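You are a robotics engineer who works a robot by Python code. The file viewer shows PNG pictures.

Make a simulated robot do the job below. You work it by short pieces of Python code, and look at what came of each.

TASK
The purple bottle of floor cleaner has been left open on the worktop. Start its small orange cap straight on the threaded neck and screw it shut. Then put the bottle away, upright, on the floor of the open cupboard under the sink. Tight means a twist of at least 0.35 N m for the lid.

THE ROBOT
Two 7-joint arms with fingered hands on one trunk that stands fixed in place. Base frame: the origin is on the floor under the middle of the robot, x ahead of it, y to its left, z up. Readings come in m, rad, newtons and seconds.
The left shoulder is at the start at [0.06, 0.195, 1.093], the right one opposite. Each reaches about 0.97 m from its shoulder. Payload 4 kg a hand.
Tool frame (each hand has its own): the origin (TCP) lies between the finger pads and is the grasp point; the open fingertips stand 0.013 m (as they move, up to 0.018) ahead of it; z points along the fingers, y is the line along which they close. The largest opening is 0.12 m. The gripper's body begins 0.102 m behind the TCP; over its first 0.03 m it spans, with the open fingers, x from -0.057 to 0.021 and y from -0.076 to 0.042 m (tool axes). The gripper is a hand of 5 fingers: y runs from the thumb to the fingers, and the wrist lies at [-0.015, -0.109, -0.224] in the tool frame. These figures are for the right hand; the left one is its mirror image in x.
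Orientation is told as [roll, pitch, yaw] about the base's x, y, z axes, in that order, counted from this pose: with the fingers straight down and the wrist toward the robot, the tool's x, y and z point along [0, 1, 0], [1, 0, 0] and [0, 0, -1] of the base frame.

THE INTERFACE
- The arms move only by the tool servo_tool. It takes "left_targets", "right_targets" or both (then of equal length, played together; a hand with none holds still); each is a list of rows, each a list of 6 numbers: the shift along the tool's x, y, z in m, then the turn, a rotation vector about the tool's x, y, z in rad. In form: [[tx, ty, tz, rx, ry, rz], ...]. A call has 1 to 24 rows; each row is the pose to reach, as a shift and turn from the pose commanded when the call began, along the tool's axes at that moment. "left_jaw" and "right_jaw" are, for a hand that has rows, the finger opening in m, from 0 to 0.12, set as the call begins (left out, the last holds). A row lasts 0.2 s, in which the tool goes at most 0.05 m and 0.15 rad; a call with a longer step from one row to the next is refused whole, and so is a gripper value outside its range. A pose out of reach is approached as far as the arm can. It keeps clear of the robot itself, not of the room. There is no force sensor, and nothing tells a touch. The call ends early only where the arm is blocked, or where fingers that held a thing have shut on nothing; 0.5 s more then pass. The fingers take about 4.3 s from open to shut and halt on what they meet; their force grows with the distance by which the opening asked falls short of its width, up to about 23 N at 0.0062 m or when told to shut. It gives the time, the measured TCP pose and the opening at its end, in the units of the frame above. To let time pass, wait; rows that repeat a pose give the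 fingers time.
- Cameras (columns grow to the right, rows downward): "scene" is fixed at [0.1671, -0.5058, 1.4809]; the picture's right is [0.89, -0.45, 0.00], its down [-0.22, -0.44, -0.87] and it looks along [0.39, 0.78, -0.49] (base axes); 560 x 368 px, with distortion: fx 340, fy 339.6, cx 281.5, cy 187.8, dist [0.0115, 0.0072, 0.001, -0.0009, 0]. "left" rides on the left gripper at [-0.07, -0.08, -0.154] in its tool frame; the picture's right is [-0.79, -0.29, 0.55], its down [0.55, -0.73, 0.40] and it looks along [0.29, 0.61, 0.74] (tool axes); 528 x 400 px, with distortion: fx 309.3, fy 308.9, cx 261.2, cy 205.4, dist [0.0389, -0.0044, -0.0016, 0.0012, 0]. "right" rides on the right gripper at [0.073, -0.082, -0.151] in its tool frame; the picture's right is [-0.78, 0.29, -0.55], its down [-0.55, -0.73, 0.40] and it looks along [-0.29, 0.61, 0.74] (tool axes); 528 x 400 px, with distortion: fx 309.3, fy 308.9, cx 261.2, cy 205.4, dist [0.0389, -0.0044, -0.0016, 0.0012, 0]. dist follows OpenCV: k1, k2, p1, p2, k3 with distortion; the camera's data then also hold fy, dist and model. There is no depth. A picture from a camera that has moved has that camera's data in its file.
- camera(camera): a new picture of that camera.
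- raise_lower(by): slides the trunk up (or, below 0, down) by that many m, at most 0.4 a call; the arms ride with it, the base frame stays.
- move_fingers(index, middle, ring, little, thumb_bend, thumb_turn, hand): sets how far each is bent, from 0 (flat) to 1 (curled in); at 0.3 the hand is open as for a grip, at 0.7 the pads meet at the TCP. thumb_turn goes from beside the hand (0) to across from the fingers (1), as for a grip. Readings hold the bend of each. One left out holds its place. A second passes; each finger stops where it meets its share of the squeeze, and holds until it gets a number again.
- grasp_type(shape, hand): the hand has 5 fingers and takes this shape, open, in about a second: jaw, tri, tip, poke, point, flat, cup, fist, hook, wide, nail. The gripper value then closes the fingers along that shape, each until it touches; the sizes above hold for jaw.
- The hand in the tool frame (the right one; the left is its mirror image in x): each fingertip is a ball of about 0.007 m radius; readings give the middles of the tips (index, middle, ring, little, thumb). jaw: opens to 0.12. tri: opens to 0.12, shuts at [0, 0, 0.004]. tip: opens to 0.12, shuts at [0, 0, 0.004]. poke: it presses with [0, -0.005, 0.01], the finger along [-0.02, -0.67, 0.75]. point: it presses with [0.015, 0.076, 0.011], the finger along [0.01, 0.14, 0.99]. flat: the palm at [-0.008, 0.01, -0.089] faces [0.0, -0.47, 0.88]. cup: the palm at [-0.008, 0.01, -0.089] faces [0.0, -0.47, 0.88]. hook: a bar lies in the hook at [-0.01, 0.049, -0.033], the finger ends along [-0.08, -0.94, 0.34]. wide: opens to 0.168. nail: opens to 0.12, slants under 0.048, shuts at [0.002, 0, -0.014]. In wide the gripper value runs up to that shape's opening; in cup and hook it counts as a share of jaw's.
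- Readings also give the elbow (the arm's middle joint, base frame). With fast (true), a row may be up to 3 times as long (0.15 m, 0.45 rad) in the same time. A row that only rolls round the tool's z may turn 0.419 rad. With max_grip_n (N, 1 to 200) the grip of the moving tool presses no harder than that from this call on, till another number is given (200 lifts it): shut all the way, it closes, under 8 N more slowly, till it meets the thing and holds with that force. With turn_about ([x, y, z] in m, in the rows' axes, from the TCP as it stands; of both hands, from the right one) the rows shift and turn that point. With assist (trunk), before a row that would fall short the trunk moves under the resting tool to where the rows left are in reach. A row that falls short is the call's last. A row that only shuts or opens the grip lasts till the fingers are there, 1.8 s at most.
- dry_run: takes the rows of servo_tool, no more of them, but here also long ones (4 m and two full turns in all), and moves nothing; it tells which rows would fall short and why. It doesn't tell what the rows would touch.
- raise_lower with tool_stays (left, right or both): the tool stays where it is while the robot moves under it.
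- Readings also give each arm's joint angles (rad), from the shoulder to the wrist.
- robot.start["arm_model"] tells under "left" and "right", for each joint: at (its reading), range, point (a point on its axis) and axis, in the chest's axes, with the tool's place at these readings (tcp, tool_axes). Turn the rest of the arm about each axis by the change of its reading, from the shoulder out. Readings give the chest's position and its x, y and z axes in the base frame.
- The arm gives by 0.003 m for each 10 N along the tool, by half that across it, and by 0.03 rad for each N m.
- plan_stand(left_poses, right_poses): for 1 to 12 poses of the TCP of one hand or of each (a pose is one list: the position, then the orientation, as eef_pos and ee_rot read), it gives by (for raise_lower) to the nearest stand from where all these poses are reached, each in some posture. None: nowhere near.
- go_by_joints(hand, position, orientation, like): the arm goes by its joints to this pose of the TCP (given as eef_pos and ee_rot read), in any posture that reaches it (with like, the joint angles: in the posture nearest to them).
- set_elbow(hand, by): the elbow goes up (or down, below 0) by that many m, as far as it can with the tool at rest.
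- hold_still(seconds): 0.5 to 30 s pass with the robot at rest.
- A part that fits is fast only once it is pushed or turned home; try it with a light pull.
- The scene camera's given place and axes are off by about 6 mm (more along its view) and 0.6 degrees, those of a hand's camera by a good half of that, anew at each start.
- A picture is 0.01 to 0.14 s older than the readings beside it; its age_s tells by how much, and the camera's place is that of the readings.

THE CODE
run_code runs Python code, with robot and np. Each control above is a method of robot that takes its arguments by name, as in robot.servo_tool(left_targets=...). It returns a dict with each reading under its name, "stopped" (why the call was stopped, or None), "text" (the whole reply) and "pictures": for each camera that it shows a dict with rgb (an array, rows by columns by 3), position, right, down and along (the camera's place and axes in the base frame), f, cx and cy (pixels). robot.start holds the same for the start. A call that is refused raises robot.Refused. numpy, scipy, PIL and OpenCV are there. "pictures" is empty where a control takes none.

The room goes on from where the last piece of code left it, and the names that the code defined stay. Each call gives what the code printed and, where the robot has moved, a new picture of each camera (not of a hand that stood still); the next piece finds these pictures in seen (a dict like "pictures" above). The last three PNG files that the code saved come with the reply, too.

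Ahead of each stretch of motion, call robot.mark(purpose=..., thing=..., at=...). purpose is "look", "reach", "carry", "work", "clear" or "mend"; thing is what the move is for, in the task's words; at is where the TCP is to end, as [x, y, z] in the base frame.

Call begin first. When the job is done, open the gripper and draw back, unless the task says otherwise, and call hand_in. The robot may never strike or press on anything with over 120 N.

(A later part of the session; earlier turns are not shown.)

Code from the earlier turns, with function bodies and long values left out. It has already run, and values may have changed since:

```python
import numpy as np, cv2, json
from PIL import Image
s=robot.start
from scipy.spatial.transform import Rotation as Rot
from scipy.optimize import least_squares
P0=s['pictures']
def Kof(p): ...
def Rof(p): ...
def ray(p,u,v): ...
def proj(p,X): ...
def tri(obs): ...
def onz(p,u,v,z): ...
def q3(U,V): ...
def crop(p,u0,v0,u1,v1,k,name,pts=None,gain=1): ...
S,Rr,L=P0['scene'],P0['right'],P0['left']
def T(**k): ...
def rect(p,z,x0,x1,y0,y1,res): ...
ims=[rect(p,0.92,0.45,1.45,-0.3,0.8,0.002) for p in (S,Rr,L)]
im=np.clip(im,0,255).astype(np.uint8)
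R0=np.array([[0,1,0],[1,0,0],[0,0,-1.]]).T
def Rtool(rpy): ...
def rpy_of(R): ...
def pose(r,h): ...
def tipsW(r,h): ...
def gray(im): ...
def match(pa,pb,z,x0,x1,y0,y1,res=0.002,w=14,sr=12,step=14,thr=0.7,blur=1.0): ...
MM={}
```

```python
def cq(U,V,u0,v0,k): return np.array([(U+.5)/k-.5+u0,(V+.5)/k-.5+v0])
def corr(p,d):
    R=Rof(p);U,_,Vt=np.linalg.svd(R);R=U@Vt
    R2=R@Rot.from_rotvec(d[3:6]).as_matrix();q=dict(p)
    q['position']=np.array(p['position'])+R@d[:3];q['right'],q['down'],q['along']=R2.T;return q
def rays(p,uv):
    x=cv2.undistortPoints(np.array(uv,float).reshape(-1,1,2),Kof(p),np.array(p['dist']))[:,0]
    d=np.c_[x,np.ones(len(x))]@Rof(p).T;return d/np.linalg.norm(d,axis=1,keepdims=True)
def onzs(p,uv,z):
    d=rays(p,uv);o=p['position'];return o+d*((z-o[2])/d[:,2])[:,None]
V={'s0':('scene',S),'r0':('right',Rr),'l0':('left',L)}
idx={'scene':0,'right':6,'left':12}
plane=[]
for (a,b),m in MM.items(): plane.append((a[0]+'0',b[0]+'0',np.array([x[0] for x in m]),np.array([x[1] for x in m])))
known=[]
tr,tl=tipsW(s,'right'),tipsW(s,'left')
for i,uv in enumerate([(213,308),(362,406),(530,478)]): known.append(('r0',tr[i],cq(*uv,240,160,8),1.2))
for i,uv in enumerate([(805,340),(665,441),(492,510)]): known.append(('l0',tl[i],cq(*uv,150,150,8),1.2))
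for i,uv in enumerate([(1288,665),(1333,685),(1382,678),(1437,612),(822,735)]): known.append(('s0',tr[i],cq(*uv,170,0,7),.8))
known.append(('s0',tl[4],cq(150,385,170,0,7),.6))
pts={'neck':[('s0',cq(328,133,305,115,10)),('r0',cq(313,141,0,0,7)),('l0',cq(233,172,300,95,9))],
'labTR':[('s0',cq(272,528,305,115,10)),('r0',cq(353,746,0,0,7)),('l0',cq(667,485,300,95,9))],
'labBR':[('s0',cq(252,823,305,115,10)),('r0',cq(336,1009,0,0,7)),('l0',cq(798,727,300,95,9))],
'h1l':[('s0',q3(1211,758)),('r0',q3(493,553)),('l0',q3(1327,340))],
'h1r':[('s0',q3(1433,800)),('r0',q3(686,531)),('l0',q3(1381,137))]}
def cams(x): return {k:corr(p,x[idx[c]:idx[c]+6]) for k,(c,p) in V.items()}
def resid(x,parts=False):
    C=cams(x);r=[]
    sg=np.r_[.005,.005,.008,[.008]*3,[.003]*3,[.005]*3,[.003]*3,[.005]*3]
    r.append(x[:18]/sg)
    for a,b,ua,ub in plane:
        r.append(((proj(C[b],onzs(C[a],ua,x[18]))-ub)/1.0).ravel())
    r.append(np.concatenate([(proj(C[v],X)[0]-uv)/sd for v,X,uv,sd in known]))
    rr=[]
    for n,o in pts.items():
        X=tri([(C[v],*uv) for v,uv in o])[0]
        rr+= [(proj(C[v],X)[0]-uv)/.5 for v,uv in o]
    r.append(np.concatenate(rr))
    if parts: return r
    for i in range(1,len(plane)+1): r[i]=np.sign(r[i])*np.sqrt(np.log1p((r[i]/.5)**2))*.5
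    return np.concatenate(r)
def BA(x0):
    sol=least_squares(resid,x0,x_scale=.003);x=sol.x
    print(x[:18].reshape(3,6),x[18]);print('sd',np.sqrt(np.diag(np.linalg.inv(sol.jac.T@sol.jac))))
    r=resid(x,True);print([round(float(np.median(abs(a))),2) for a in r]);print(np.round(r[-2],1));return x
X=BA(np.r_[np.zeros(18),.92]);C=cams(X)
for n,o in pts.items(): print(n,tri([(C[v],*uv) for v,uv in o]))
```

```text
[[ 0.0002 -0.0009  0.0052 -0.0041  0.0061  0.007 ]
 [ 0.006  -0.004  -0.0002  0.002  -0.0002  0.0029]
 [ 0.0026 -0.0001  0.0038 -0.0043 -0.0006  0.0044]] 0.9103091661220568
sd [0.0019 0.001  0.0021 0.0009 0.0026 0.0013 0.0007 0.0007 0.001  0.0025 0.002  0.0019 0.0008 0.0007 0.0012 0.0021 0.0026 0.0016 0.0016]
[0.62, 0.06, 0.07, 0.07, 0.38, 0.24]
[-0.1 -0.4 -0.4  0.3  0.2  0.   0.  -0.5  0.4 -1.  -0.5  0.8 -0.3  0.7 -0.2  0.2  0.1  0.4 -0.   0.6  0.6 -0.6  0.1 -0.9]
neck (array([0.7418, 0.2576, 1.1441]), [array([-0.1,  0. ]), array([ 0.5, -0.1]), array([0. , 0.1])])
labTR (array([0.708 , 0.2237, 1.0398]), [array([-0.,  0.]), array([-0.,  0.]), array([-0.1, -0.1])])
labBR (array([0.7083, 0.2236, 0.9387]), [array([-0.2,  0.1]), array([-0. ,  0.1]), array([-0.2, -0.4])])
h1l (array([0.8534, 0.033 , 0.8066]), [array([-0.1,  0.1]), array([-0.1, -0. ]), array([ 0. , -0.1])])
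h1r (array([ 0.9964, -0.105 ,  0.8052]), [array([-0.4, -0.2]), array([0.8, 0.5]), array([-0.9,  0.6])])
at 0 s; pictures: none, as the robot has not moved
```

```python
s0,r0,l0=C['s0'],C['r0'],C['l0'];ZT=X[18]
def circ(c,r,n=40): 
    t=np.linspace(0,2*np.pi,n,endpoint=False);return np.array(c)+r*np.c_[np.cos(t),np.sin(t),0*t]
NK=np.array([0.7418,0.2576,1.1441])
print('neck r',[np.linalg.norm(onz(r0,*cq(*uv,0,0,7),NK[2])-NK).round(4) for uv in [(195,100),(255,63),(432,182),(370,219),(270,188),(360,94)]])
print('neck r',[np.linalg.norm(onz(l0,*cq(*uv,300,95,9),NK[2])-NK).round(4) for uv in [(145,210),(195,251),(322,140),(272,92)]])
print('label top edge');
for uv in [(667,485),(600,536),(520,574),(440,606),(360,630),(300,638),(252,636)]: print(onz(l0,*cq(*uv,300,95,9),1.0398)-NK)
for uv in [(798,727),(720,780),(640,812),(560,838),(470,856),(420,848)]: print('b',onz(l0,*cq(*uv,300,95,9),.9387)-NK)
print('other label',onz(s0,*cq(402,485,305,115,10),1.0398)-NK,onz(s0,*cq(385,708,305,115,10),.9387)-NK)
for z in (.925,.93,.935,.94):
    c=onz(s0,*cq(536,624,305,115,10),z);print(z,c,np.linalg.norm(onz(s0,*cq(598,630,305,115,10),z)-onz(s0,*cq(474,620,305,115,10),z)),
      [np.linalg.norm(onz(r0,*cq(*uv,0,0,7),z)-c).round(4) for uv in [(505,445),(555,467),(584,515),(548,552)]])
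print('cap base near',onz(s0,*cq(525,712,305,115,10),ZT))
print('counter edge',[onz(l0,*q3(*uv),ZT) for uv in [(1390,10),(1300,330),(1228,600),(1075,1190)]])
def T2(**k): return tri([(C[a+'0'],*q3(*b)) for a,b in k.items()])
print('door top hinge',T2(s=(998,752),r=(170,577),l=(1230,617)))
print('cupboard floor right front',T2(r=(130,770),l=(1302,790)))
print('door end top',onz(r0,*q3(345,1142),.73), 'bottom',onz(r0,*q3(230,1140),.15))
crop(S,90,170,350,368,6,'a.png',None,1.7)
crop(Rr,0,170,140,300,8,'b.png',None,1.7)
crop(L,350,190,528,400,5,'c.png',None,1.7)
```

```text
neck r [np.float64(0.0168), np.float64(0.0162), np.float64(0.0167), np.float64(0.0166), np.float64(0.0162), np.float64(0.0161)]
neck r [np.float64(0.0169), np.float64(0.0163), np.float64(0.0164), np.float64(0.0169)]
label top edge
[-0.0342 -0.0338 -0.1043]
[-0.0353 -0.0186 -0.1043]
[-0.0319 -0.0026 -0.1043]
[-0.0273  0.0131 -0.1043]
[-0.0208  0.0284 -0.1043]
[-0.0136  0.0391 -0.1043]
[-0.0059  0.0469 -0.1043]
b [-0.0346 -0.0338 -0.2054]
b [-0.0353 -0.0144 -0.2054]
b [-0.0311  0.0031 -0.2054]
b [-0.0255  0.0204 -0.2054]
b [-0.0163  0.039  -0.2054]
b [-0.0068  0.0474 -0.2054]
other label [ 0.0175 -0.0277 -0.1043] [ 0.047   0.0064 -0.2054]
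0.925 [0.8869 0.3079 0.925 ] 0.042347854359333206 [np.float64(0.013), np.float64(0.0197), np.float64(0.0254), np.float64(0.0282)]
0.93 [0.8805 0.3006 0.93  ] 0.04196572815321909 [np.float64(0.0165), np.float64(0.0198), np.float64(0.0217), np.float64(0.0226)]
0.935 [0.874  0.2933 0.935 ] 0.04158360194710511 [np.float64(0.0208), np.float64(0.0213), np.float64(0.0189), np.float64(0.017)]
0.94 [0.8675 0.286  0.94  ] 0.04120147574099106 [np.float64(0.0254), np.float64(0.0239), np.float64(0.0174), np.float64(0.0115)]
cap base near [0.8619 0.2798 0.9103]
counter edge [array([ 0.9998, -0.1237,  0.9103]), array([0.8001, 0.0749, 0.9103]), array([0.6531, 0.2199, 0.9103]), array([0.3968, 0.4768, 0.9103])]
door top hinge (array([0.728 , 0.2106, 0.7308]), [array([ 0.1, -0. ]), array([-0.4,  0.5]), array([-0.3, -0.3])])
cupboard floor right front (array([0.7386, 0.2272, 0.16  ]), [array([ 0.1, -0.2]), array([0.1, 0.1])])
door end top [ 0.4522 -0.1063  0.73  ] bottom [ 0.4474 -0.0997  0.15  ]
at 0 s; pictures: a.png, b.png, c.png
```

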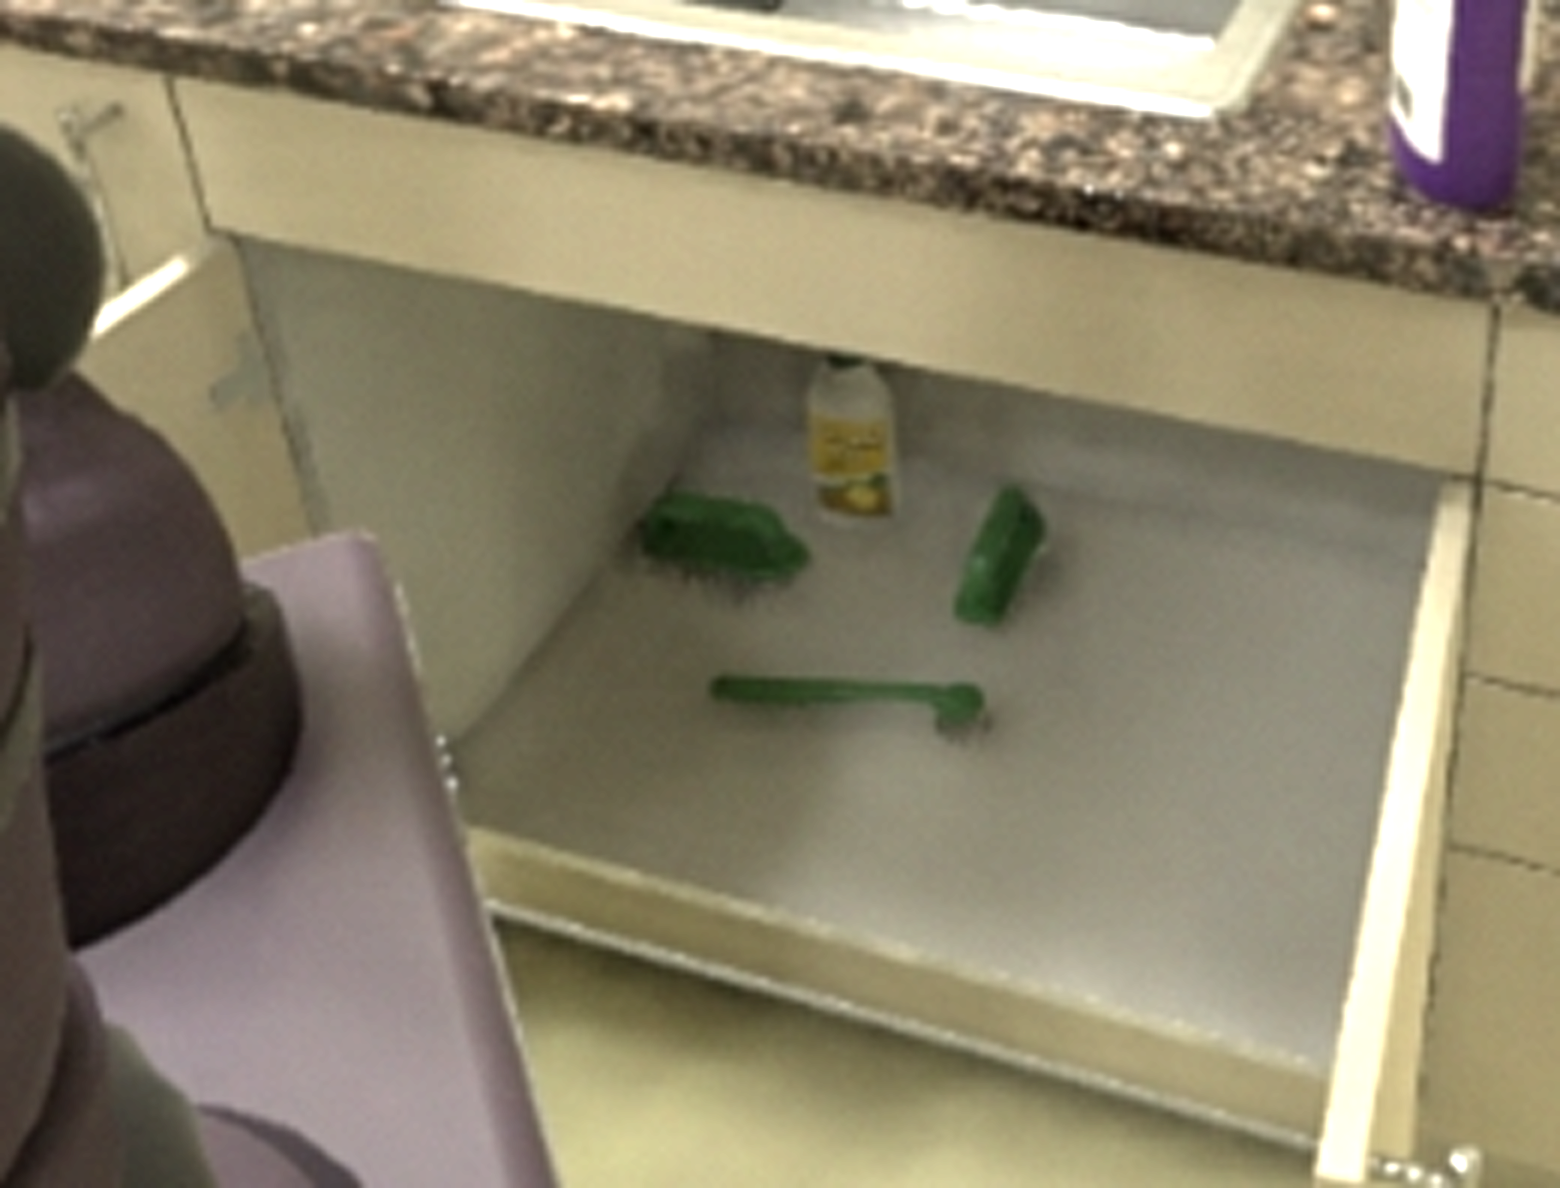

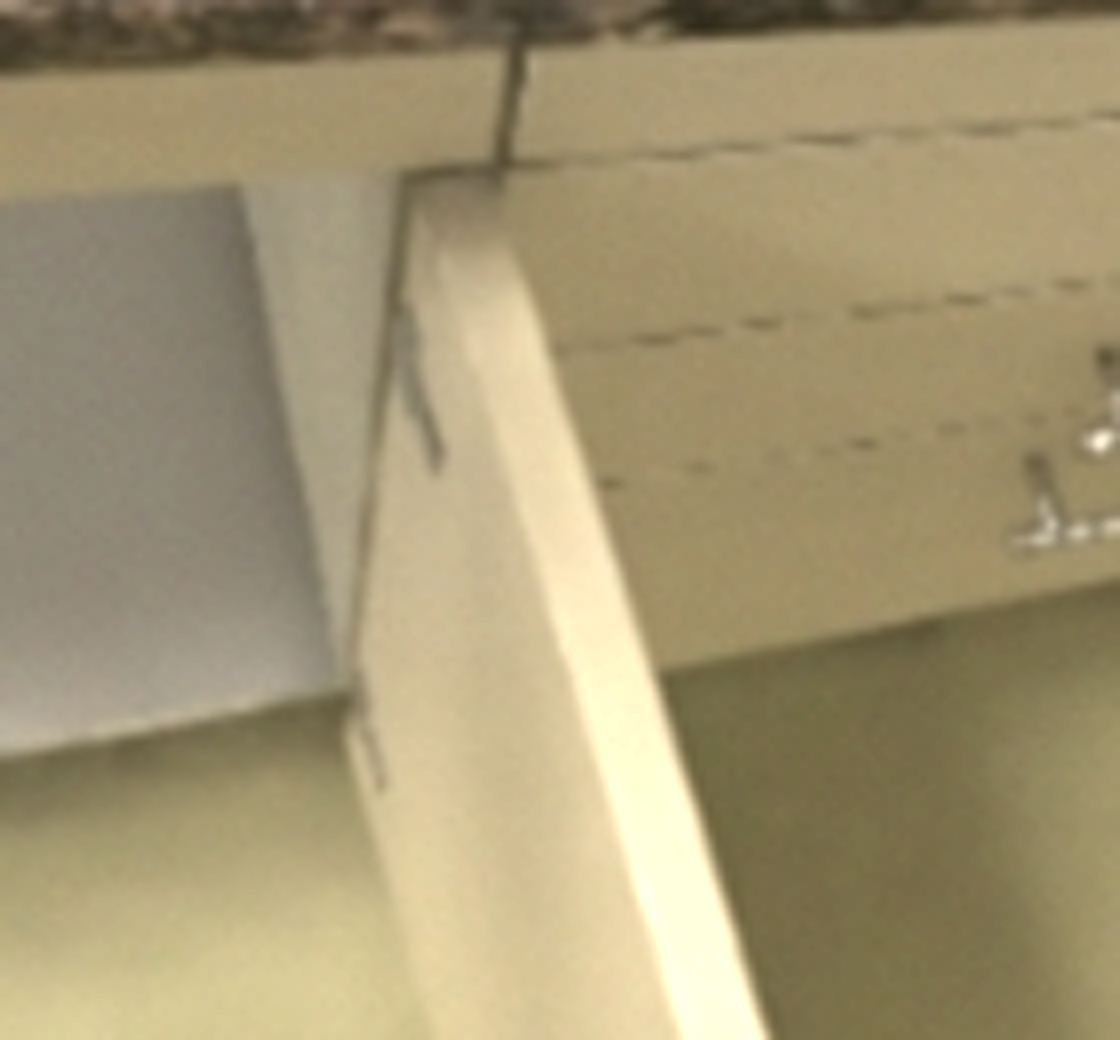

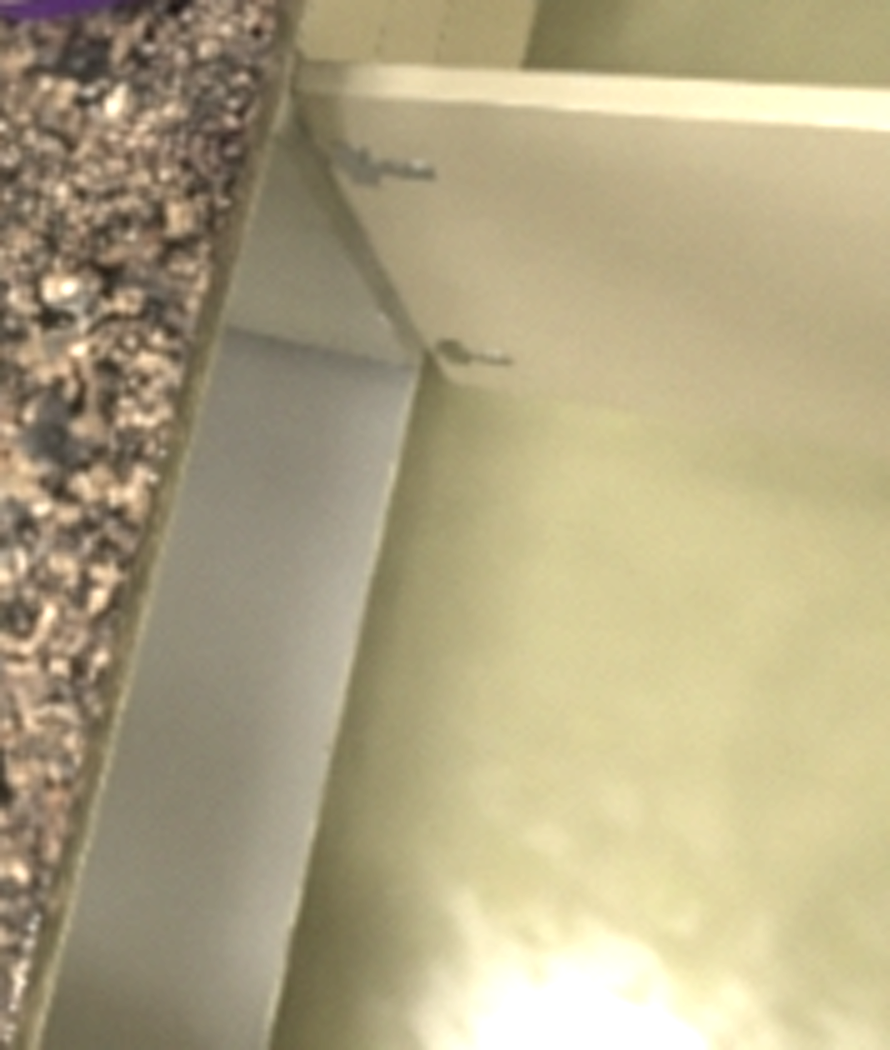

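```python
def dw(P): P=np.array(P);return np.array([(P[0]+P[1])/2**.5,(P[1]-P[0])/2**.5,P[2]])
def xy(d,w,z): return np.array([(d-w)/2**.5,(d+w)/2**.5,z])
for z in (.13,.15,.17,.19):
    print(z,'s',[dw(onz(s0,*cq(*uv,90,170,6),z))[:2] for uv in [(480,829),(900,946),(1320,1066)]],'\n   r',[dw(onz(r0,*cq(*uv,0,170,8),z))[:2] for uv in [(10,745),(320,687)]],
     '\n   l',[dw(onz(l0,*cq(*uv,350,190,5),z))[:2] for uv in [(416,372),(335,720),(268,1040)]])
def ond(p,u,v,d):
    o,r=ray(p,u,v);n=np.array([1,1,0])/2**.5;return o+r*(d-o@n)/(r@n)
print('panel corner',dw(tri([(s0,*cq(1481,479,90,170,6)),(r0,*cq(503,168,0,170,8))])[0]))
print('left corner',dw(ond(s0,*cq(210,228,90,170,6),.655)))
print('left door top',[ (onz(s0,*cq(*uv,90,170,6),.735)) for uv in [(215,238),(180,265),(100,320)]])
for n,uv in dict(brushhead=(962,735),handle=(715,695),brush2=(980,630),bottle=(855,530),back=(1200,520),leftwall=(470,730)).items(): 
    P=onz(s0,*cq(*uv,90,170,6),.17);print(n,P,dw(P))
for z in (.3,.4,.45,.5): print('base',z,[onz(s0,*cq(*uv,90,170,6),z) for uv in [(370,535),(555,1180),(245,558)]])
print('plinth',dw(onz(s0,*cq(900,1025,90,170,6),0)))
print('glass',onz(s0,*q3(1098,455),ZT),'tap',onz(s0,*q3(803,400),ZT),'kettle',onz(s0,*q3(1380,525),ZT))
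```

```text
0.13 s [array([0.7146, 0.4123]), array([0.7134, 0.0361]), array([ 0.7111, -0.2987])] 
   r [array([ 0.6972, -0.2485]), array([ 0.6965, -0.3542])] 
   l [array([ 0.6907, -0.364 ]), array([ 0.692, -0.089]), array([0.6903, 0.1367])]
0.15 s [array([0.7006, 0.3991]), array([0.6993, 0.0285]), array([ 0.6971, -0.3013])] 
   r [array([ 0.6915, -0.2488]), array([ 0.6909, -0.3529])] 
   l [array([ 0.6872, -0.3596]), array([ 0.6885, -0.0886]), array([0.6868, 0.1339])]
0.17 s [array([0.6865, 0.386 ]), array([0.6853, 0.0209]), array([ 0.683 , -0.3039])] 
   r [array([ 0.6859, -0.249 ]), array([ 0.6852, -0.3516])] 
   l [array([ 0.6837, -0.3552]), array([ 0.685 , -0.0882]), array([0.6833, 0.131 ])]
0.19 s [array([0.6724, 0.3729]), array([0.6712, 0.0133]), array([ 0.669 , -0.3065])] 
   r [array([ 0.6802, -0.2493]), array([ 0.6796, -0.3503])] 
   l [array([ 0.6802, -0.3508]), array([ 0.6815, -0.0878]), array([0.6798, 0.1282])]
panel corner [ 0.6646 -0.3782  0.7368]
left corner [0.655  0.4603 0.7474]
left door top [array([0.1388, 0.7959, 0.735 ]), array([0.1154, 0.7722, 0.735 ]), array([0.0659, 0.7292, 0.735 ])]
brushhead [0.5916 0.6704 0.17  ] [0.8923 0.0557 0.17  ]
handle [0.4207 0.811  0.17  ] [0.8709 0.276  0.17  ]
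brush2 [0.6535 0.7769 0.17  ] [1.0115 0.0873 0.17  ]
bottle [0.6004 0.9545 0.17  ] [1.0995 0.2503 0.17  ]
back [0.8981 0.8148 0.17  ] [ 1.2112 -0.0589  0.17  ]
leftwall [0.2262 0.8686 0.17  ] [0.7741 0.4542 0.17  ]
base 0.3 [array([0.1891, 0.9966, 0.3   ]), array([0.1948, 0.3417, 0.3   ]), array([0.0916, 1.0158, 0.3   ])]
base 0.4 [array([0.1874, 0.8696, 0.4   ]), array([0.1927, 0.2702, 0.4   ]), array([0.0982, 0.8871, 0.4   ])]
base 0.45 [array([0.1866, 0.8061, 0.45  ]), array([0.1916, 0.2344, 0.45  ]), array([0.1015, 0.8228, 0.45  ])]
base 0.5 [array([0.1857, 0.7425, 0.5   ]), array([0.1905, 0.1987, 0.5   ]), array([0.1048, 0.7585, 0.5   ])]
plinth [0.7352 0.0545 0.    ]
glass [1.0782 0.4971 0.9103] tap [0.8083 0.8829 0.9103] kettle [1.2407 0.1741 0.9103]
at 0 s; pictures: none, as the robot has not moved
```

```python
AM=s['arm_model']
def fk(h,q,chest=np.array([0.0007,0.0003,1.0924])):
    m=AM[h];R=np.eye(3);t=np.zeros(3);J=[]
    for i in range(7):
        p=np.array(m['point'][i]);a=np.array(m['axis'][i]);a=a/np.linalg.norm(a)
        J.append(R@p+t+chest)
        Ri=Rot.from_rotvec(a*(q[i]-m['at'][i])).as_matrix()
        t=R@(p-Ri@p)+t;R=R@Ri
    return R@np.array(m['tcp'])+t+chest,R@np.array(m['tool_axes']).T,np.array(J)
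def ik(h,p,R,q0,dz=0):
    ch=np.array([0.0007,0.0003,1.0924+dz]);rg=np.array(AM[h]['range']);q0=np.clip(q0,rg[:,0]+.021,rg[:,1]-.021)
    def f(q):
        a,b,_=fk(h,q,ch);return np.r_[a-p,.3*Rot.from_matrix(b@R.T).as_rotvec(),.002*(q-q0)]
    o=least_squares(f,q0,bounds=(rg[:,0]+.02,rg[:,1]-.02));return o.x,np.linalg.norm(o.fun[:6]),fk(h,o.x,ch)[2]
for q4 in (0.04,.1,.2,.3,.4,.5,.6,.8):
    q=np.array(AM['left']['at']);q[3]=q4;J=fk('left',q)[2];print(q4,np.linalg.norm(J[5]-J[1]))
D=np.radians
def Rz(a): return Rot.from_euler('z',a,degrees=True).as_matrix()
def Rside(az,pitch):
    z=np.array([np.cos(D(az))*np.cos(D(pitch)),np.sin(D(az))*np.cos(D(pitch)),-np.sin(D(pitch))]);y=np.array([np.sin(D(az)),-np.cos(D(az)),0]);return np.stack([np.cross(y,z),y,z],1)
def Rdown(yaw,tilt=0): return Rtool([0,-D(tilt),D(yaw)])
CAP=np.array([0.8765,0.296,0.933])
for tilt in (0,3,6,10):
  for yaw in (5,15):
    R=Rdown(yaw,tilt);p=np.array([.8765,.296,.932])
    q,e,J=ik('left',p,R,np.array(s['left_joint angles']));print(tilt,yaw,q,round(e,4),J[5],np.linalg.norm(J[5]-J[1]))
    print(robot.plan_stand(left_poses=[list(p)+list(rpy_of(R))])['text'])
for pit in (10,20,30):
  for d in (.78,.80,.82):
    R=Rside(72,pit);p=xy(d,-.16,.171+.135)
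    q,e,J=ik('right',p,R,np.array(s['right_joint angles']),-.51);print(pit,d,q,round(e,4),J[5],np.linalg.norm(J[5]-J[1]))
    print(robot.plan_stand(right_poses=[list(p)+list(rpy_of(R))])['text'])
```

```text
0.04 0.7108207425670156
0.1 0.7130109718157458
0.2 0.7152451824903997
0.3 0.71570462527942
0.4 0.7143881268068877
0.5 0.7112990494649892
0.6 0.7064452849860785
0.8 0.6914978101369688
0 5 [ 0.1059  1.25    0.3152  0.4788 -0.7929  0.8225  0.2322] 0.0003 [0.7665 0.3014 1.1556] 0.7175599530337814
by: None
0 15 [ 0.0504  1.2352  0.1389  0.5314 -0.7771  0.804   0.485 ] 0.0002 [0.7674 0.2823 1.1557] 0.7158179231986723
by: None
3 5 [ 0.0737  1.1433  0.1086  0.6936 -0.6532  0.6429  0.2893] 0.0001 [0.7553 0.3004 1.1497] 0.7058526848432017
by: None
3 15 [ 0.0042  1.146  -0.0377  0.7307 -0.6986  0.6387  0.5661] 0.0001 [0.7564 0.2794 1.1497] 0.7040809762611357
by: None
6 5 [ 0.0437  1.0832  0.0039  0.8331 -0.619   0.5036  0.3417] 0.0 [0.7442 0.2995 1.1431] 0.6942333621793259
by: None
6 15 [-0.0492  1.0996 -0.1712  0.8613 -0.664   0.5033  0.6344] 0.0 [0.7456 0.2765 1.1431] 0.6925435756165882
by: None
10 5 [-0.0195  1.0391 -0.1476  0.9622 -0.5473  0.3367  0.379 ] 0.0 [0.7299 0.2982 1.1334] 0.6792887778832724
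by: 0.0
10 15 [-0.1512  1.0859 -0.3852  0.9754 -0.5453  0.339   0.6692] 0.0001 [0.7317 0.2728 1.1335] 0.6777137305836336
by: 0.0
10 0.78 [-0.6185  1.7608  0.3202  0.812   0.187  -0.7124  0.7285] 0.0001 [0.4925 0.2599 0.3301] 0.6766835853526924
by: -0.5
10 0.8 [-0.6177  1.848   0.412   0.617   0.1684 -0.6068  0.6378] 0.0001 [0.5066 0.274  0.3301] 0.6952487907237189
by: None
10 0.82 [-0.6136  2.0205  0.9187  0.2826 -0.1163 -0.4184  0.384 ] 0.0004 [0.5205 0.2879 0.3303] 0.7135405408477294
by: None
20 0.78 [-0.7106  1.6853  0.1549  0.7987  0.5406 -0.5502  0.5169] 0.0001 [0.4948 0.267  0.3685] 0.6697816592553304
by: -0.5
20 0.8 [-0.6684  1.7688  0.2865  0.6061  0.5774 -0.4718  0.3103] 0.0001 [0.5089 0.2812 0.3684] 0.6887082600627532
by: None
20 0.82 [-0.605   1.9237  0.7692  0.3104  0.4787 -0.362  -0.1358] 0.0004 [0.5229 0.2951 0.3685] 0.7074690918371891
by: None
30 0.78 [-1.2242  2.0395 -1.1878  0.7607  0.7412 -0.0312  1.7797] 0.002 [0.4998 0.2788 0.4062] 0.6702045956407483
by: -0.5
30 0.8 [-1.1503  2.0395 -1.1738  0.6907  0.3566 -0.0232  2.1103] 0.0118 [0.5165 0.2875 0.4151] 0.685178136676428
by: None
30 0.82 [-0.4683  1.9699  0.7538  0.5346 -2.7623  0.4959  2.982 ] 0.0002 [0.5276 0.3089 0.4052] 0.7100698209169509
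by: None
at 0 s; pictures: scene
```

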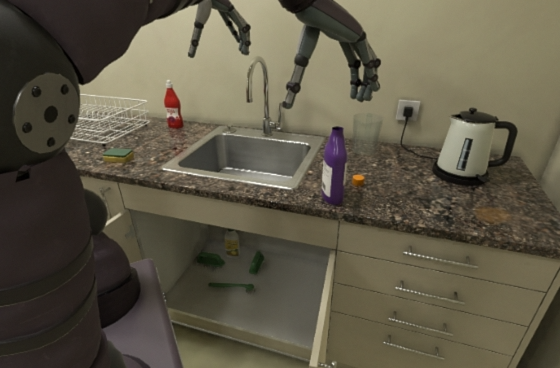

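```python
def rel(p0,R0_,p,R): return list(map(float,np.r_[R0_.T@(np.array(p)-p0),Rot.from_matrix(R0_.T@R).as_rotvec()]))
CMD={h:pose(s,h) for h in('left','right')}
def dry(**k):
    a={h+'_targets':[rel(*CMD[h],p,R) for p,R in w] for h,w in k.items()}
    try: return robot.dry_run(**a)['text']
    except robot.Refused as e: return 'REFUSED '+str(e)
for tilt in (0,3,5,7,10):
    R=Rdown(8,tilt);p=np.array([.8765,.296,.932])
    print(tilt,dry(left=[(p+[-.05,0,.15],R),(p+[0,0,.04],R),(p,R)]))
print(dry(right=[(np.array([.7,.13,1.08]),Rside(71,15)),(np.array([.742,.258,1.045]),Rside(71,15)),(np.array([.87,.11,1.06]),Rside(55,15))]))
```

```text
0 every row is in reach
left fingertips at the last pose, as now bent (base frame): [[0.942, 0.299, 0.927], [0.94, 0.316, 0.927], [0.938, 0.333, 0.932], [0.937, 0.348, 0.95], [0.808, 0.287, 0.93]]
3 every row is in reach
left fingertips at the last pose, as now bent (base frame): [[0.942, 0.299, 0.931], [0.94, 0.316, 0.931], [0.938, 0.333, 0.936], [0.936, 0.348, 0.954], [0.809, 0.287, 0.927]]
5 every row is in reach
left fingertips at the last pose, as now bent (base frame): [[0.942, 0.299, 0.933], [0.94, 0.316, 0.933], [0.938, 0.333, 0.938], [0.935, 0.348, 0.956], [0.809, 0.287, 0.924]]
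7 every row is in reach
left fingertips at the last pose, as now bent (base frame): [[0.942, 0.299, 0.935], [0.94, 0.316, 0.935], [0.938, 0.333, 0.94], [0.934, 0.348, 0.958], [0.809, 0.287, 0.922]]
10 every row is in reach
left fingertips at the last pose, as now bent (base frame): [[0.942, 0.299, 0.939], [0.939, 0.316, 0.939], [0.937, 0.333, 0.944], [0.933, 0.348, 0.962], [0.81, 0.287, 0.919]]
every row is in reach
right fingertips at the last pose, as now bent (base frame): [[0.929, 0.076, 1.066], [0.927, 0.072, 1.05], [0.922, 0.064, 1.035], [0.911, 0.046, 1.025], [0.817, 0.149, 1.061]]
at 0 s; pictures: scene
```

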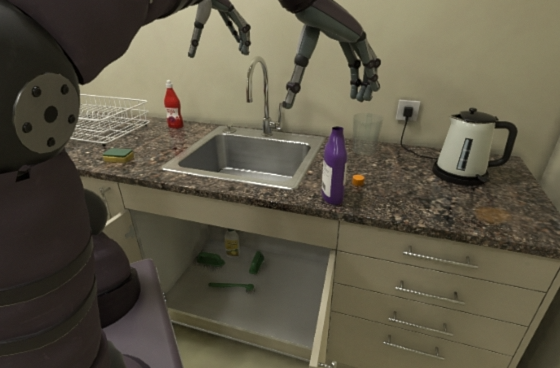

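```python
from scipy.interpolate import PchipInterpolator, CubicSpline
from scipy.spatial.transform import RotationSpline
CMD={h:(pose(s,h)[0],Rtool([0,0,0])) for h in('left','right')}
def dense(start,wps,v,w):
    Ps=np.array([start[0]]+[p for p,R in wps],float);Rs=Rot.from_matrix([start[1]]+[R for p,R in wps])
    c=[max(np.linalg.norm(Ps[i+1]-Ps[i])/v,(Rs[i].inv()*Rs[i+1]).magnitude()/w,1e-3) for i in range(len(wps))]
    t=np.r_[0,np.cumsum(c)];f=PchipInterpolator(t,Ps);g=RotationSpline(t,Rs)
    tt=np.linspace(0,t[-1],400);pp=f(tt);rr=g(tt)
    a=np.r_[0,np.cumsum(np.maximum(np.linalg.norm(np.diff(pp,axis=0),axis=1)/v,(rr[:-1].inv()*rr[1:]).magnitude()/w)+1e-9)]
    return a[-1],lambda u:(f(np.interp(u*a[-1],a,tt)),g(np.interp(u*a[-1],a,tt)).as_matrix())
def prof(n):
    k=np.arange(n);vv=np.minimum(1,np.minimum((k+1)/2.5,(n-k)/3.5));return np.cumsum(vv)/vv.sum()
def plan(v=.04,w=.13,n=None,**k):
    dd={h:dense(CMD[h],wp,v,w) for h,wp in k.items()}
    n=n or int(np.ceil(max(d[0] for d in dd.values())+2.1))
    return {h:[d[1](u) for u in prof(n)] for h,d in dd.items()}
def show(r,hs=('left','right')):
    print('t',r['time'],'stopped',r['stopped'],'chest',r['chest position'])
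    for h in hs:
        p,R=pose(r,h);print(h,p,r[h+'_ee_rot'],'err',p-CMD[h][0],Rot.from_matrix(R@CMD[h][1].T).as_rotvec(),'w',r[h+'_width'],'\n  q',r[h+'_joint angles'],'elbow',r[h+'_elbow'],'\n  tips',r[h+'_fingertips'],r[h+'_bend'])
LOG=[]
def run(pl,**kw):
    global last
    n=len(next(iter(pl.values())))
    for i in range(0,n,24):
        a={h+'_targets':[rel(*CMD[h],p,R) for p,R in w[i:i+24]] for h,w in pl.items()}
        last=robot.servo_tool(**a,**kw);LOG.append(last)
        for h,w in pl.items(): CMD[h]=w[i:i+24][-1]
        if last['stopped']: print(last['text']);break
    show(last,pl.keys());return last
AZ=70.8
RG=Rside(AZ,20);PG=np.array([NK[0],NK[1],1.042]);ax=np.array([np.cos(D(AZ)),np.sin(D(AZ)),0])
pl=plan(right=[(PG-.15*ax+[-.012,0,.05],Rside(AZ,25)),(PG-.07*ax+[0,0,.012],RG),(PG,RG)])
print(len(pl['right']),dry(**pl))
q=np.array(s['right_joint angles'])
for p,R in pl['right']:
    q,e,J=ik('right',p,R,q);print(p,RG.T@(p-PG),q.round(2),J[3].round(2),J[5].round(2))
```

```text
16 every row is in reach
right fingertips at the last pose, as now bent (base frame): [[0.807, 0.242, 1.047], [0.805, 0.236, 1.031], [0.803, 0.226, 1.017], [0.796, 0.205, 1.009], [0.679, 0.281, 1.042]]
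[ 0.4958 -0.035   1.3189] [ 0.138  -0.1361 -0.4304] [-0.74  0.08  0.09  1.64 -0.72  1.23  0.93] [ 0.11 -0.27  1.44] [ 0.39 -0.06  1.54]
[ 0.5138 -0.0298  1.2948] [ 0.1191 -0.1208 -0.4119] [-0.71  0.07  0.06  1.72 -0.7   1.08  0.99] [ 0.1  -0.28  1.43] [ 0.4  -0.07  1.51]
[ 0.5345 -0.021   1.2673] [ 0.0984 -0.1041 -0.3884] [-0.68  0.06  0.03  1.8  -0.69  0.9   1.08] [ 0.11 -0.28  1.43] [ 0.41 -0.08  1.48]
[ 0.554  -0.0102  1.242 ] [ 0.0803 -0.0893 -0.3641] [-0.65  0.07 -0.01  1.88 -0.7   0.72  1.18] [ 0.11 -0.28  1.43] [ 0.43 -0.09  1.44]
[0.5728 0.0025 1.2181] [ 0.0641 -0.0758 -0.3388] [-0.63  0.1  -0.04  1.95 -0.75  0.53  1.32] [ 0.12 -0.28  1.43] [ 0.44 -0.1   1.4 ]
[0.5913 0.0173 1.195 ] [ 0.0493 -0.0632 -0.3121] [-0.64  0.14 -0.12  2.03 -0.88  0.33  1.54] [ 0.13 -0.27  1.43] [ 0.45 -0.1   1.36]
[0.6099 0.0345 1.1722] [ 0.0355 -0.0512 -0.2833] [-1.09  0.26 -0.68  2.07 -0.87  0.06  1.68] [ 0.13 -0.22  1.44] [ 0.46 -0.1   1.32]
[0.6294 0.0545 1.1491] [ 0.0224 -0.0393 -0.2516] [-1.18  0.43 -0.83  2.06 -0.65 -0.17  1.65] [ 0.15 -0.16  1.43] [ 0.47 -0.09  1.28]
[0.65   0.0778 1.1255] [ 0.01   -0.0276 -0.2165] [-1.13  0.58 -0.81  2.04 -0.5  -0.36  1.67] [ 0.17 -0.12  1.42] [ 0.49 -0.08  1.23]
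[0.6702 0.1027 1.103 ] [-0.0007 -0.0167 -0.1804] [-1.08  0.71 -0.76  1.99 -0.38 -0.5   1.7 ] [ 0.2  -0.08  1.4 ] [ 0.5  -0.06  1.19]
[0.6896 0.1296 1.0822] [-0.0095 -0.0072 -0.1435] [-1.03  0.84 -0.72  1.91 -0.29 -0.59  1.72] [ 0.23 -0.05  1.37] [ 0.52 -0.03  1.16]
[0.7056 0.1609 1.0651] [-0.0136 -0.0024 -0.1049] [-1.01  0.95 -0.68  1.81 -0.22 -0.61  1.73] [ 0.24 -0.03  1.35] [ 0.53 -0.01  1.13]
[0.7203 0.1951 1.053 ] [-0.0122  0.0002 -0.0659] [-1.    1.04 -0.66  1.69 -0.16 -0.59  1.74] [ 0.25 -0.01  1.32] [0.55 0.03 1.12]
[0.7317 0.2259 1.0461] [-0.0076  0.0009 -0.0327] [-1.    1.12 -0.66  1.58 -0.12 -0.54  1.75] [0.26 0.01 1.3 ] [0.56 0.06 1.11]
[0.7386 0.2469 1.0429] [-0.0029  0.0005 -0.0108] [-1.01  1.17 -0.66  1.5  -0.09 -0.5   1.76] [0.26 0.02 1.29] [0.57 0.08 1.11]
[0.7418 0.2576 1.042 ] [ 0.  0. -0.] [-1.01  1.2  -0.66  1.46 -0.07 -0.47  1.76] [0.26 0.03 1.28] [0.57 0.09 1.1 ]
at 0 s; pictures: scene
```

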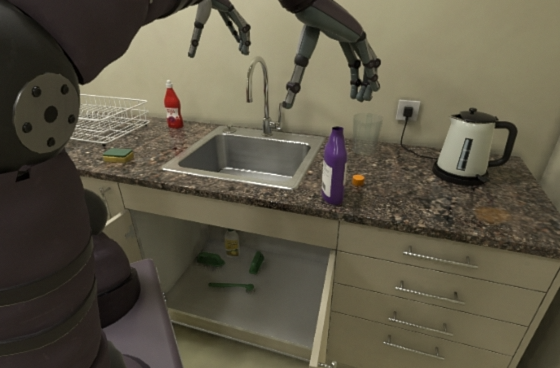

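```python
robot.mark(purpose='reach',thing='purple bottle of floor cleaner',at=PG.tolist())
r=run(pl,right_jaw=0.12)
```

```text
t 5.4 stopped None chest [0.0019, 0.0015, 1.093]
right [0.7428 0.2566 1.0441] [1.219, 0.004, -0.335] err [ 0.001  -0.001   0.0021] [-0.0013  0.0047  0.0001] w 0.12 
  q [-1.08, 1.255, -0.791, 1.487, -0.155, -0.508, 1.962] elbow [0.2448, 0.0527, 1.2707] 
  tips [[0.0062, 0.0668, 0.0051], [-0.0114, 0.0669, 0.0053], [-0.0283, 0.0677, 0.0001], [-0.042, 0.0692, -0.0177], [-0.0002, -0.0669, 0.0017]] [0.3, 0.3, 0.3, 0.3, 0.3, 0.97]
at 5 s; pictures: scene, right
```

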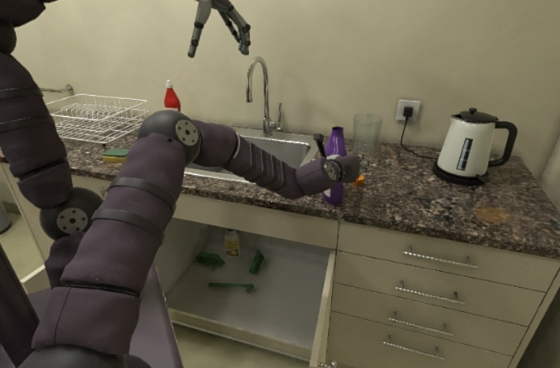

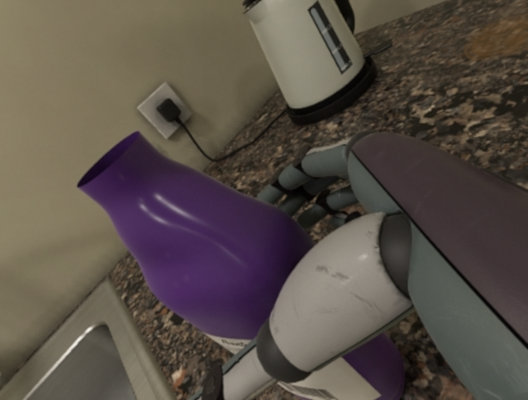

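```python
def cam(c): return robot.camera(camera=c)['pictures'][c]
def cc(c,p): return corr(p,X[idx[c]:idx[c]+6])
def snap(tag):
    o=[]
    for c in('scene','right','left'):
        p=cam(c);V[c[0]+tag]=(c,p);o.append(cc(c,p))
    return o
s1,r1,l1=snap('1');rd1=last
crop(r1,40,100,200,230,7,'a.png',proj(r1,circ(NK,.0166)),1.3)
crop(l1,280,80,500,280,5,'b.png',proj(l1,np.vstack([circ(NK,.0166,12),tipsW(last,'right')])),1.3)
crop(s1,285,115,385,215,9,'c.png',proj(s1,np.vstack([circ(NK,.0166,12),tipsW(last,'right')])),1.3)
```

```text
at 5 s; pictures: a.png, b.png, c.png
```

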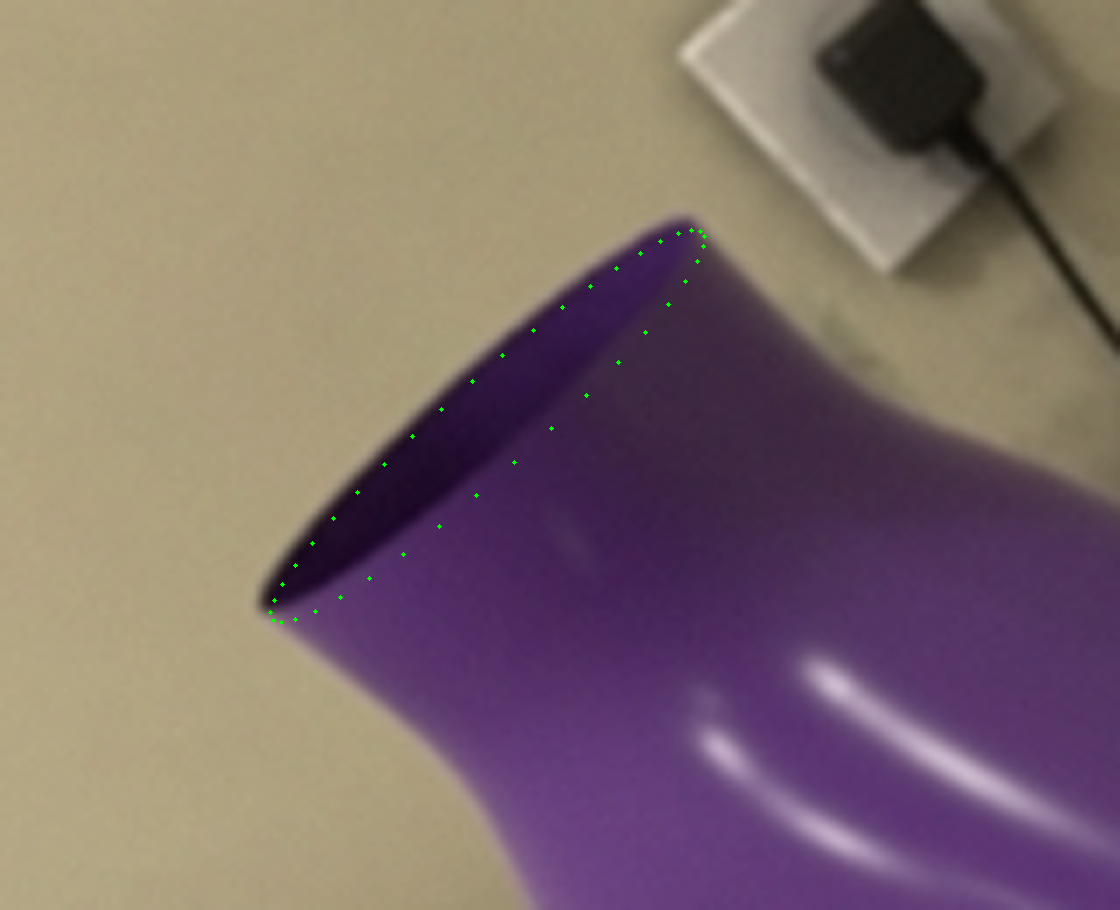

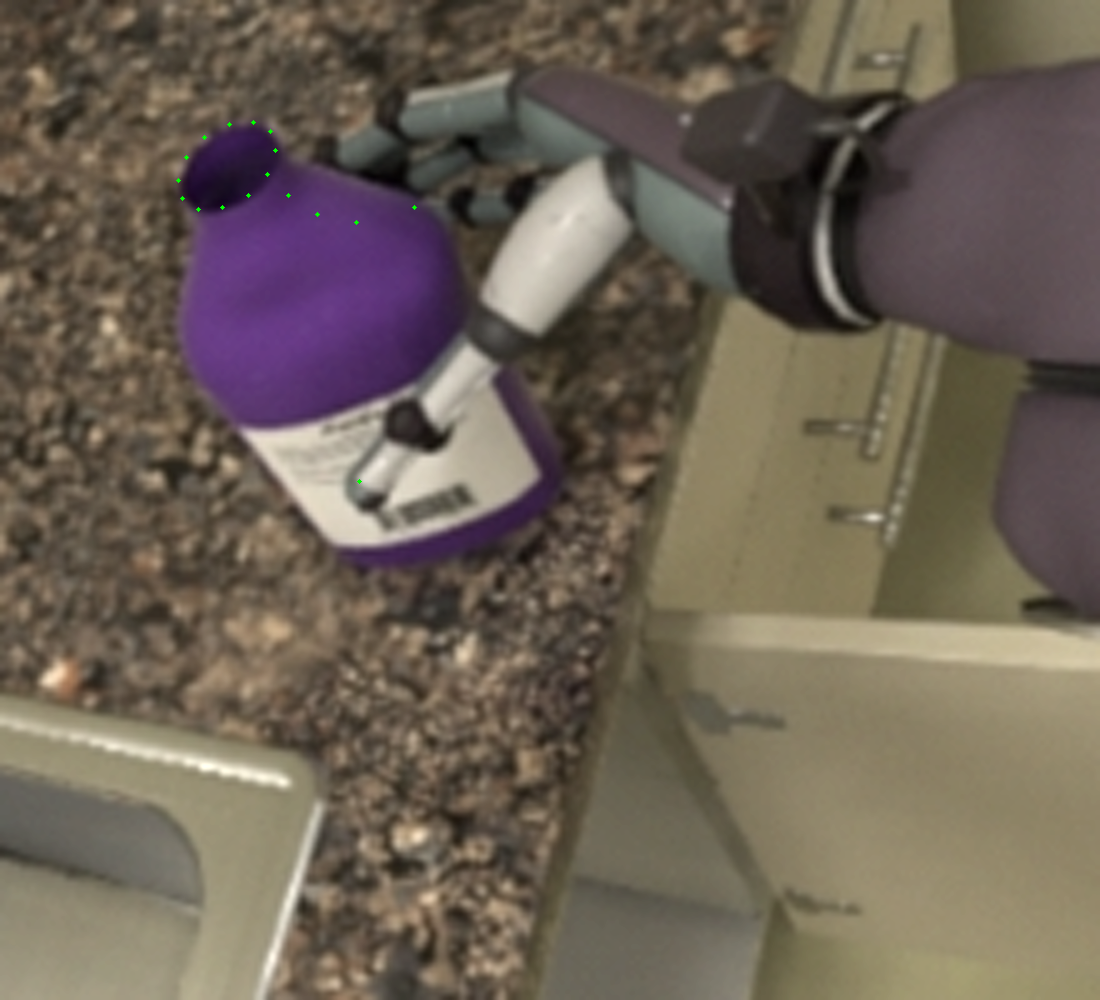

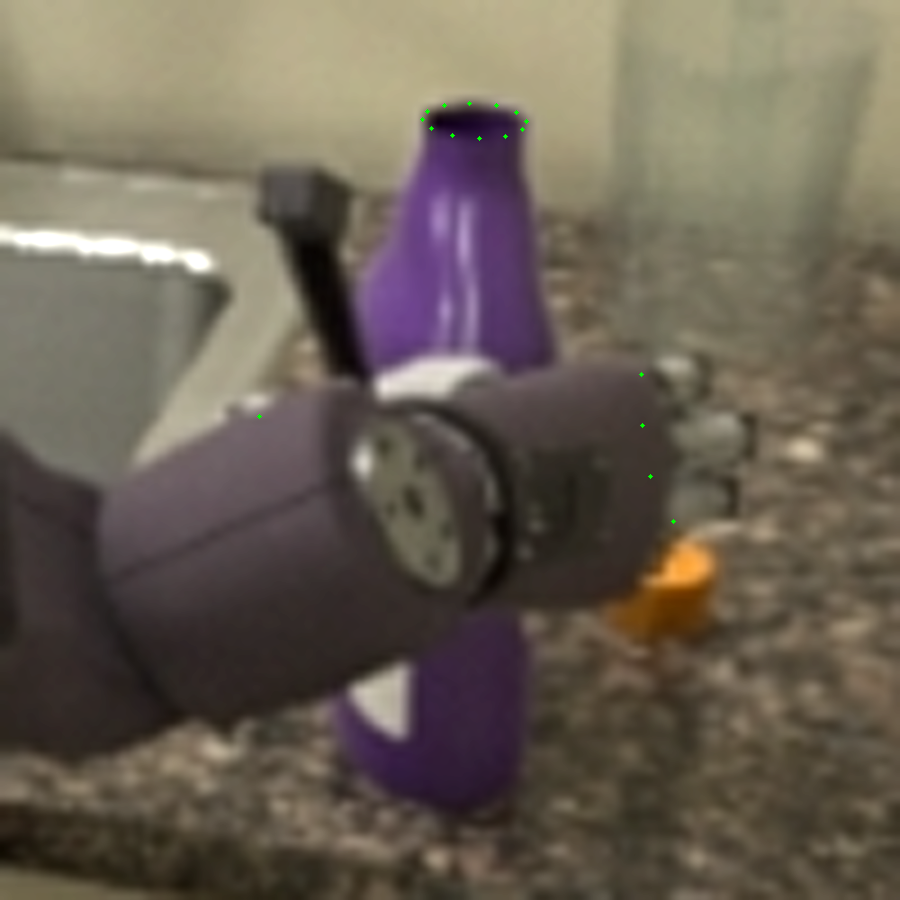

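```python
r=run({'right':[CMD['right']]*2},right_jaw=0.0)
s2,r2,l2=snap('2');rd2=last
crop(r2,40,100,200,230,7,'a.png',proj(r2,circ(NK+[0,0,.001],.0166)),1.3)
crop(l2,280,80,500,280,5,'b.png',proj(l2,np.vstack([circ(NK,.0166,12),tipsW(last,'right')])),1.3)
print(r['text'])
```

```text
t 8.2 stopped None chest [0.0019, 0.0015, 1.093]
right [0.7429 0.2562 1.0442] [1.218, 0.002, -0.335] err [ 0.0011 -0.0014  0.0022] [-0.0029  0.0031  0.0001] w 0.0533 
  q [-1.08, 1.255, -0.792, 1.489, -0.154, -0.51, 1.96] elbow [0.2458, 0.0481, 1.2699] 
  tips [[0.0062, 0.0341, 0.0043], [-0.0108, 0.0346, 0.005], [-0.0278, 0.0341, -0.0009], [-0.0434, 0.0311, -0.0148], [-0.0002, -0.0358, 0.0042]] [0.52, 0.52, 0.53, 0.56, 0.52, 1.0]
time: 8.2
left_eef_pos: [0.437, 0.347, 1.3611]
left_ee_rot: [-0.001, 0.001, 0.001]
left_width: 0.1197
left_shape: jaw
left_bend: [0.3, 0.3, 0.3, 0.3, 0.3, 0.97]
left_fingertips: [[-0.0058, 0.0675, 0.0052], [0.0101, 0.0676, 0.0049], [0.0281, 0.0675, -0.0003], [0.0433, 0.0692, -0.0184], [-0.0006, -0.0673, 0.0021]]
left_joint angles: [0.012, -0.262, 0.195, 1.513, -0.36, 1.286, 0.068]
left_elbow: [0.0063, 0.3069, 1.4244]
right_eef_pos: [0.7429, 0.2562, 1.0442]
right_ee_rot: [1.218, 0.002, -0.335]
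right_width: 0.0533
right_shape: jaw
right_bend: [0.52, 0.52, 0.53, 0.56, 0.52, 1.0]
right_fingertips: [[0.0062, 0.0341, 0.0043], [-0.0108, 0.0346, 0.005], [-0.0278, 0.0341, -0.0009], [-0.0434, 0.0311, -0.0148], [-0.0002, -0.0358, 0.0042]]
right_joint angles: [-1.08, 1.255, -0.792, 1.489, -0.154, -0.51, 1.96]
right_elbow: [0.2458, 0.0481, 1.2699]
right joints allow a turn about the tool's z of: [1.92, -2.269]
trunk travel left (down, up): [-0.515, 0.075]
chest position: [0.0019, 0.0015, 1.093]
chest axes: [[1.0, 0.0, -0.0014], [0.0, 1.0, -0.0015], [0.0014, 0.0015, 1.0]]
at 8 s; pictures: scene, right, a.png, b.png
```

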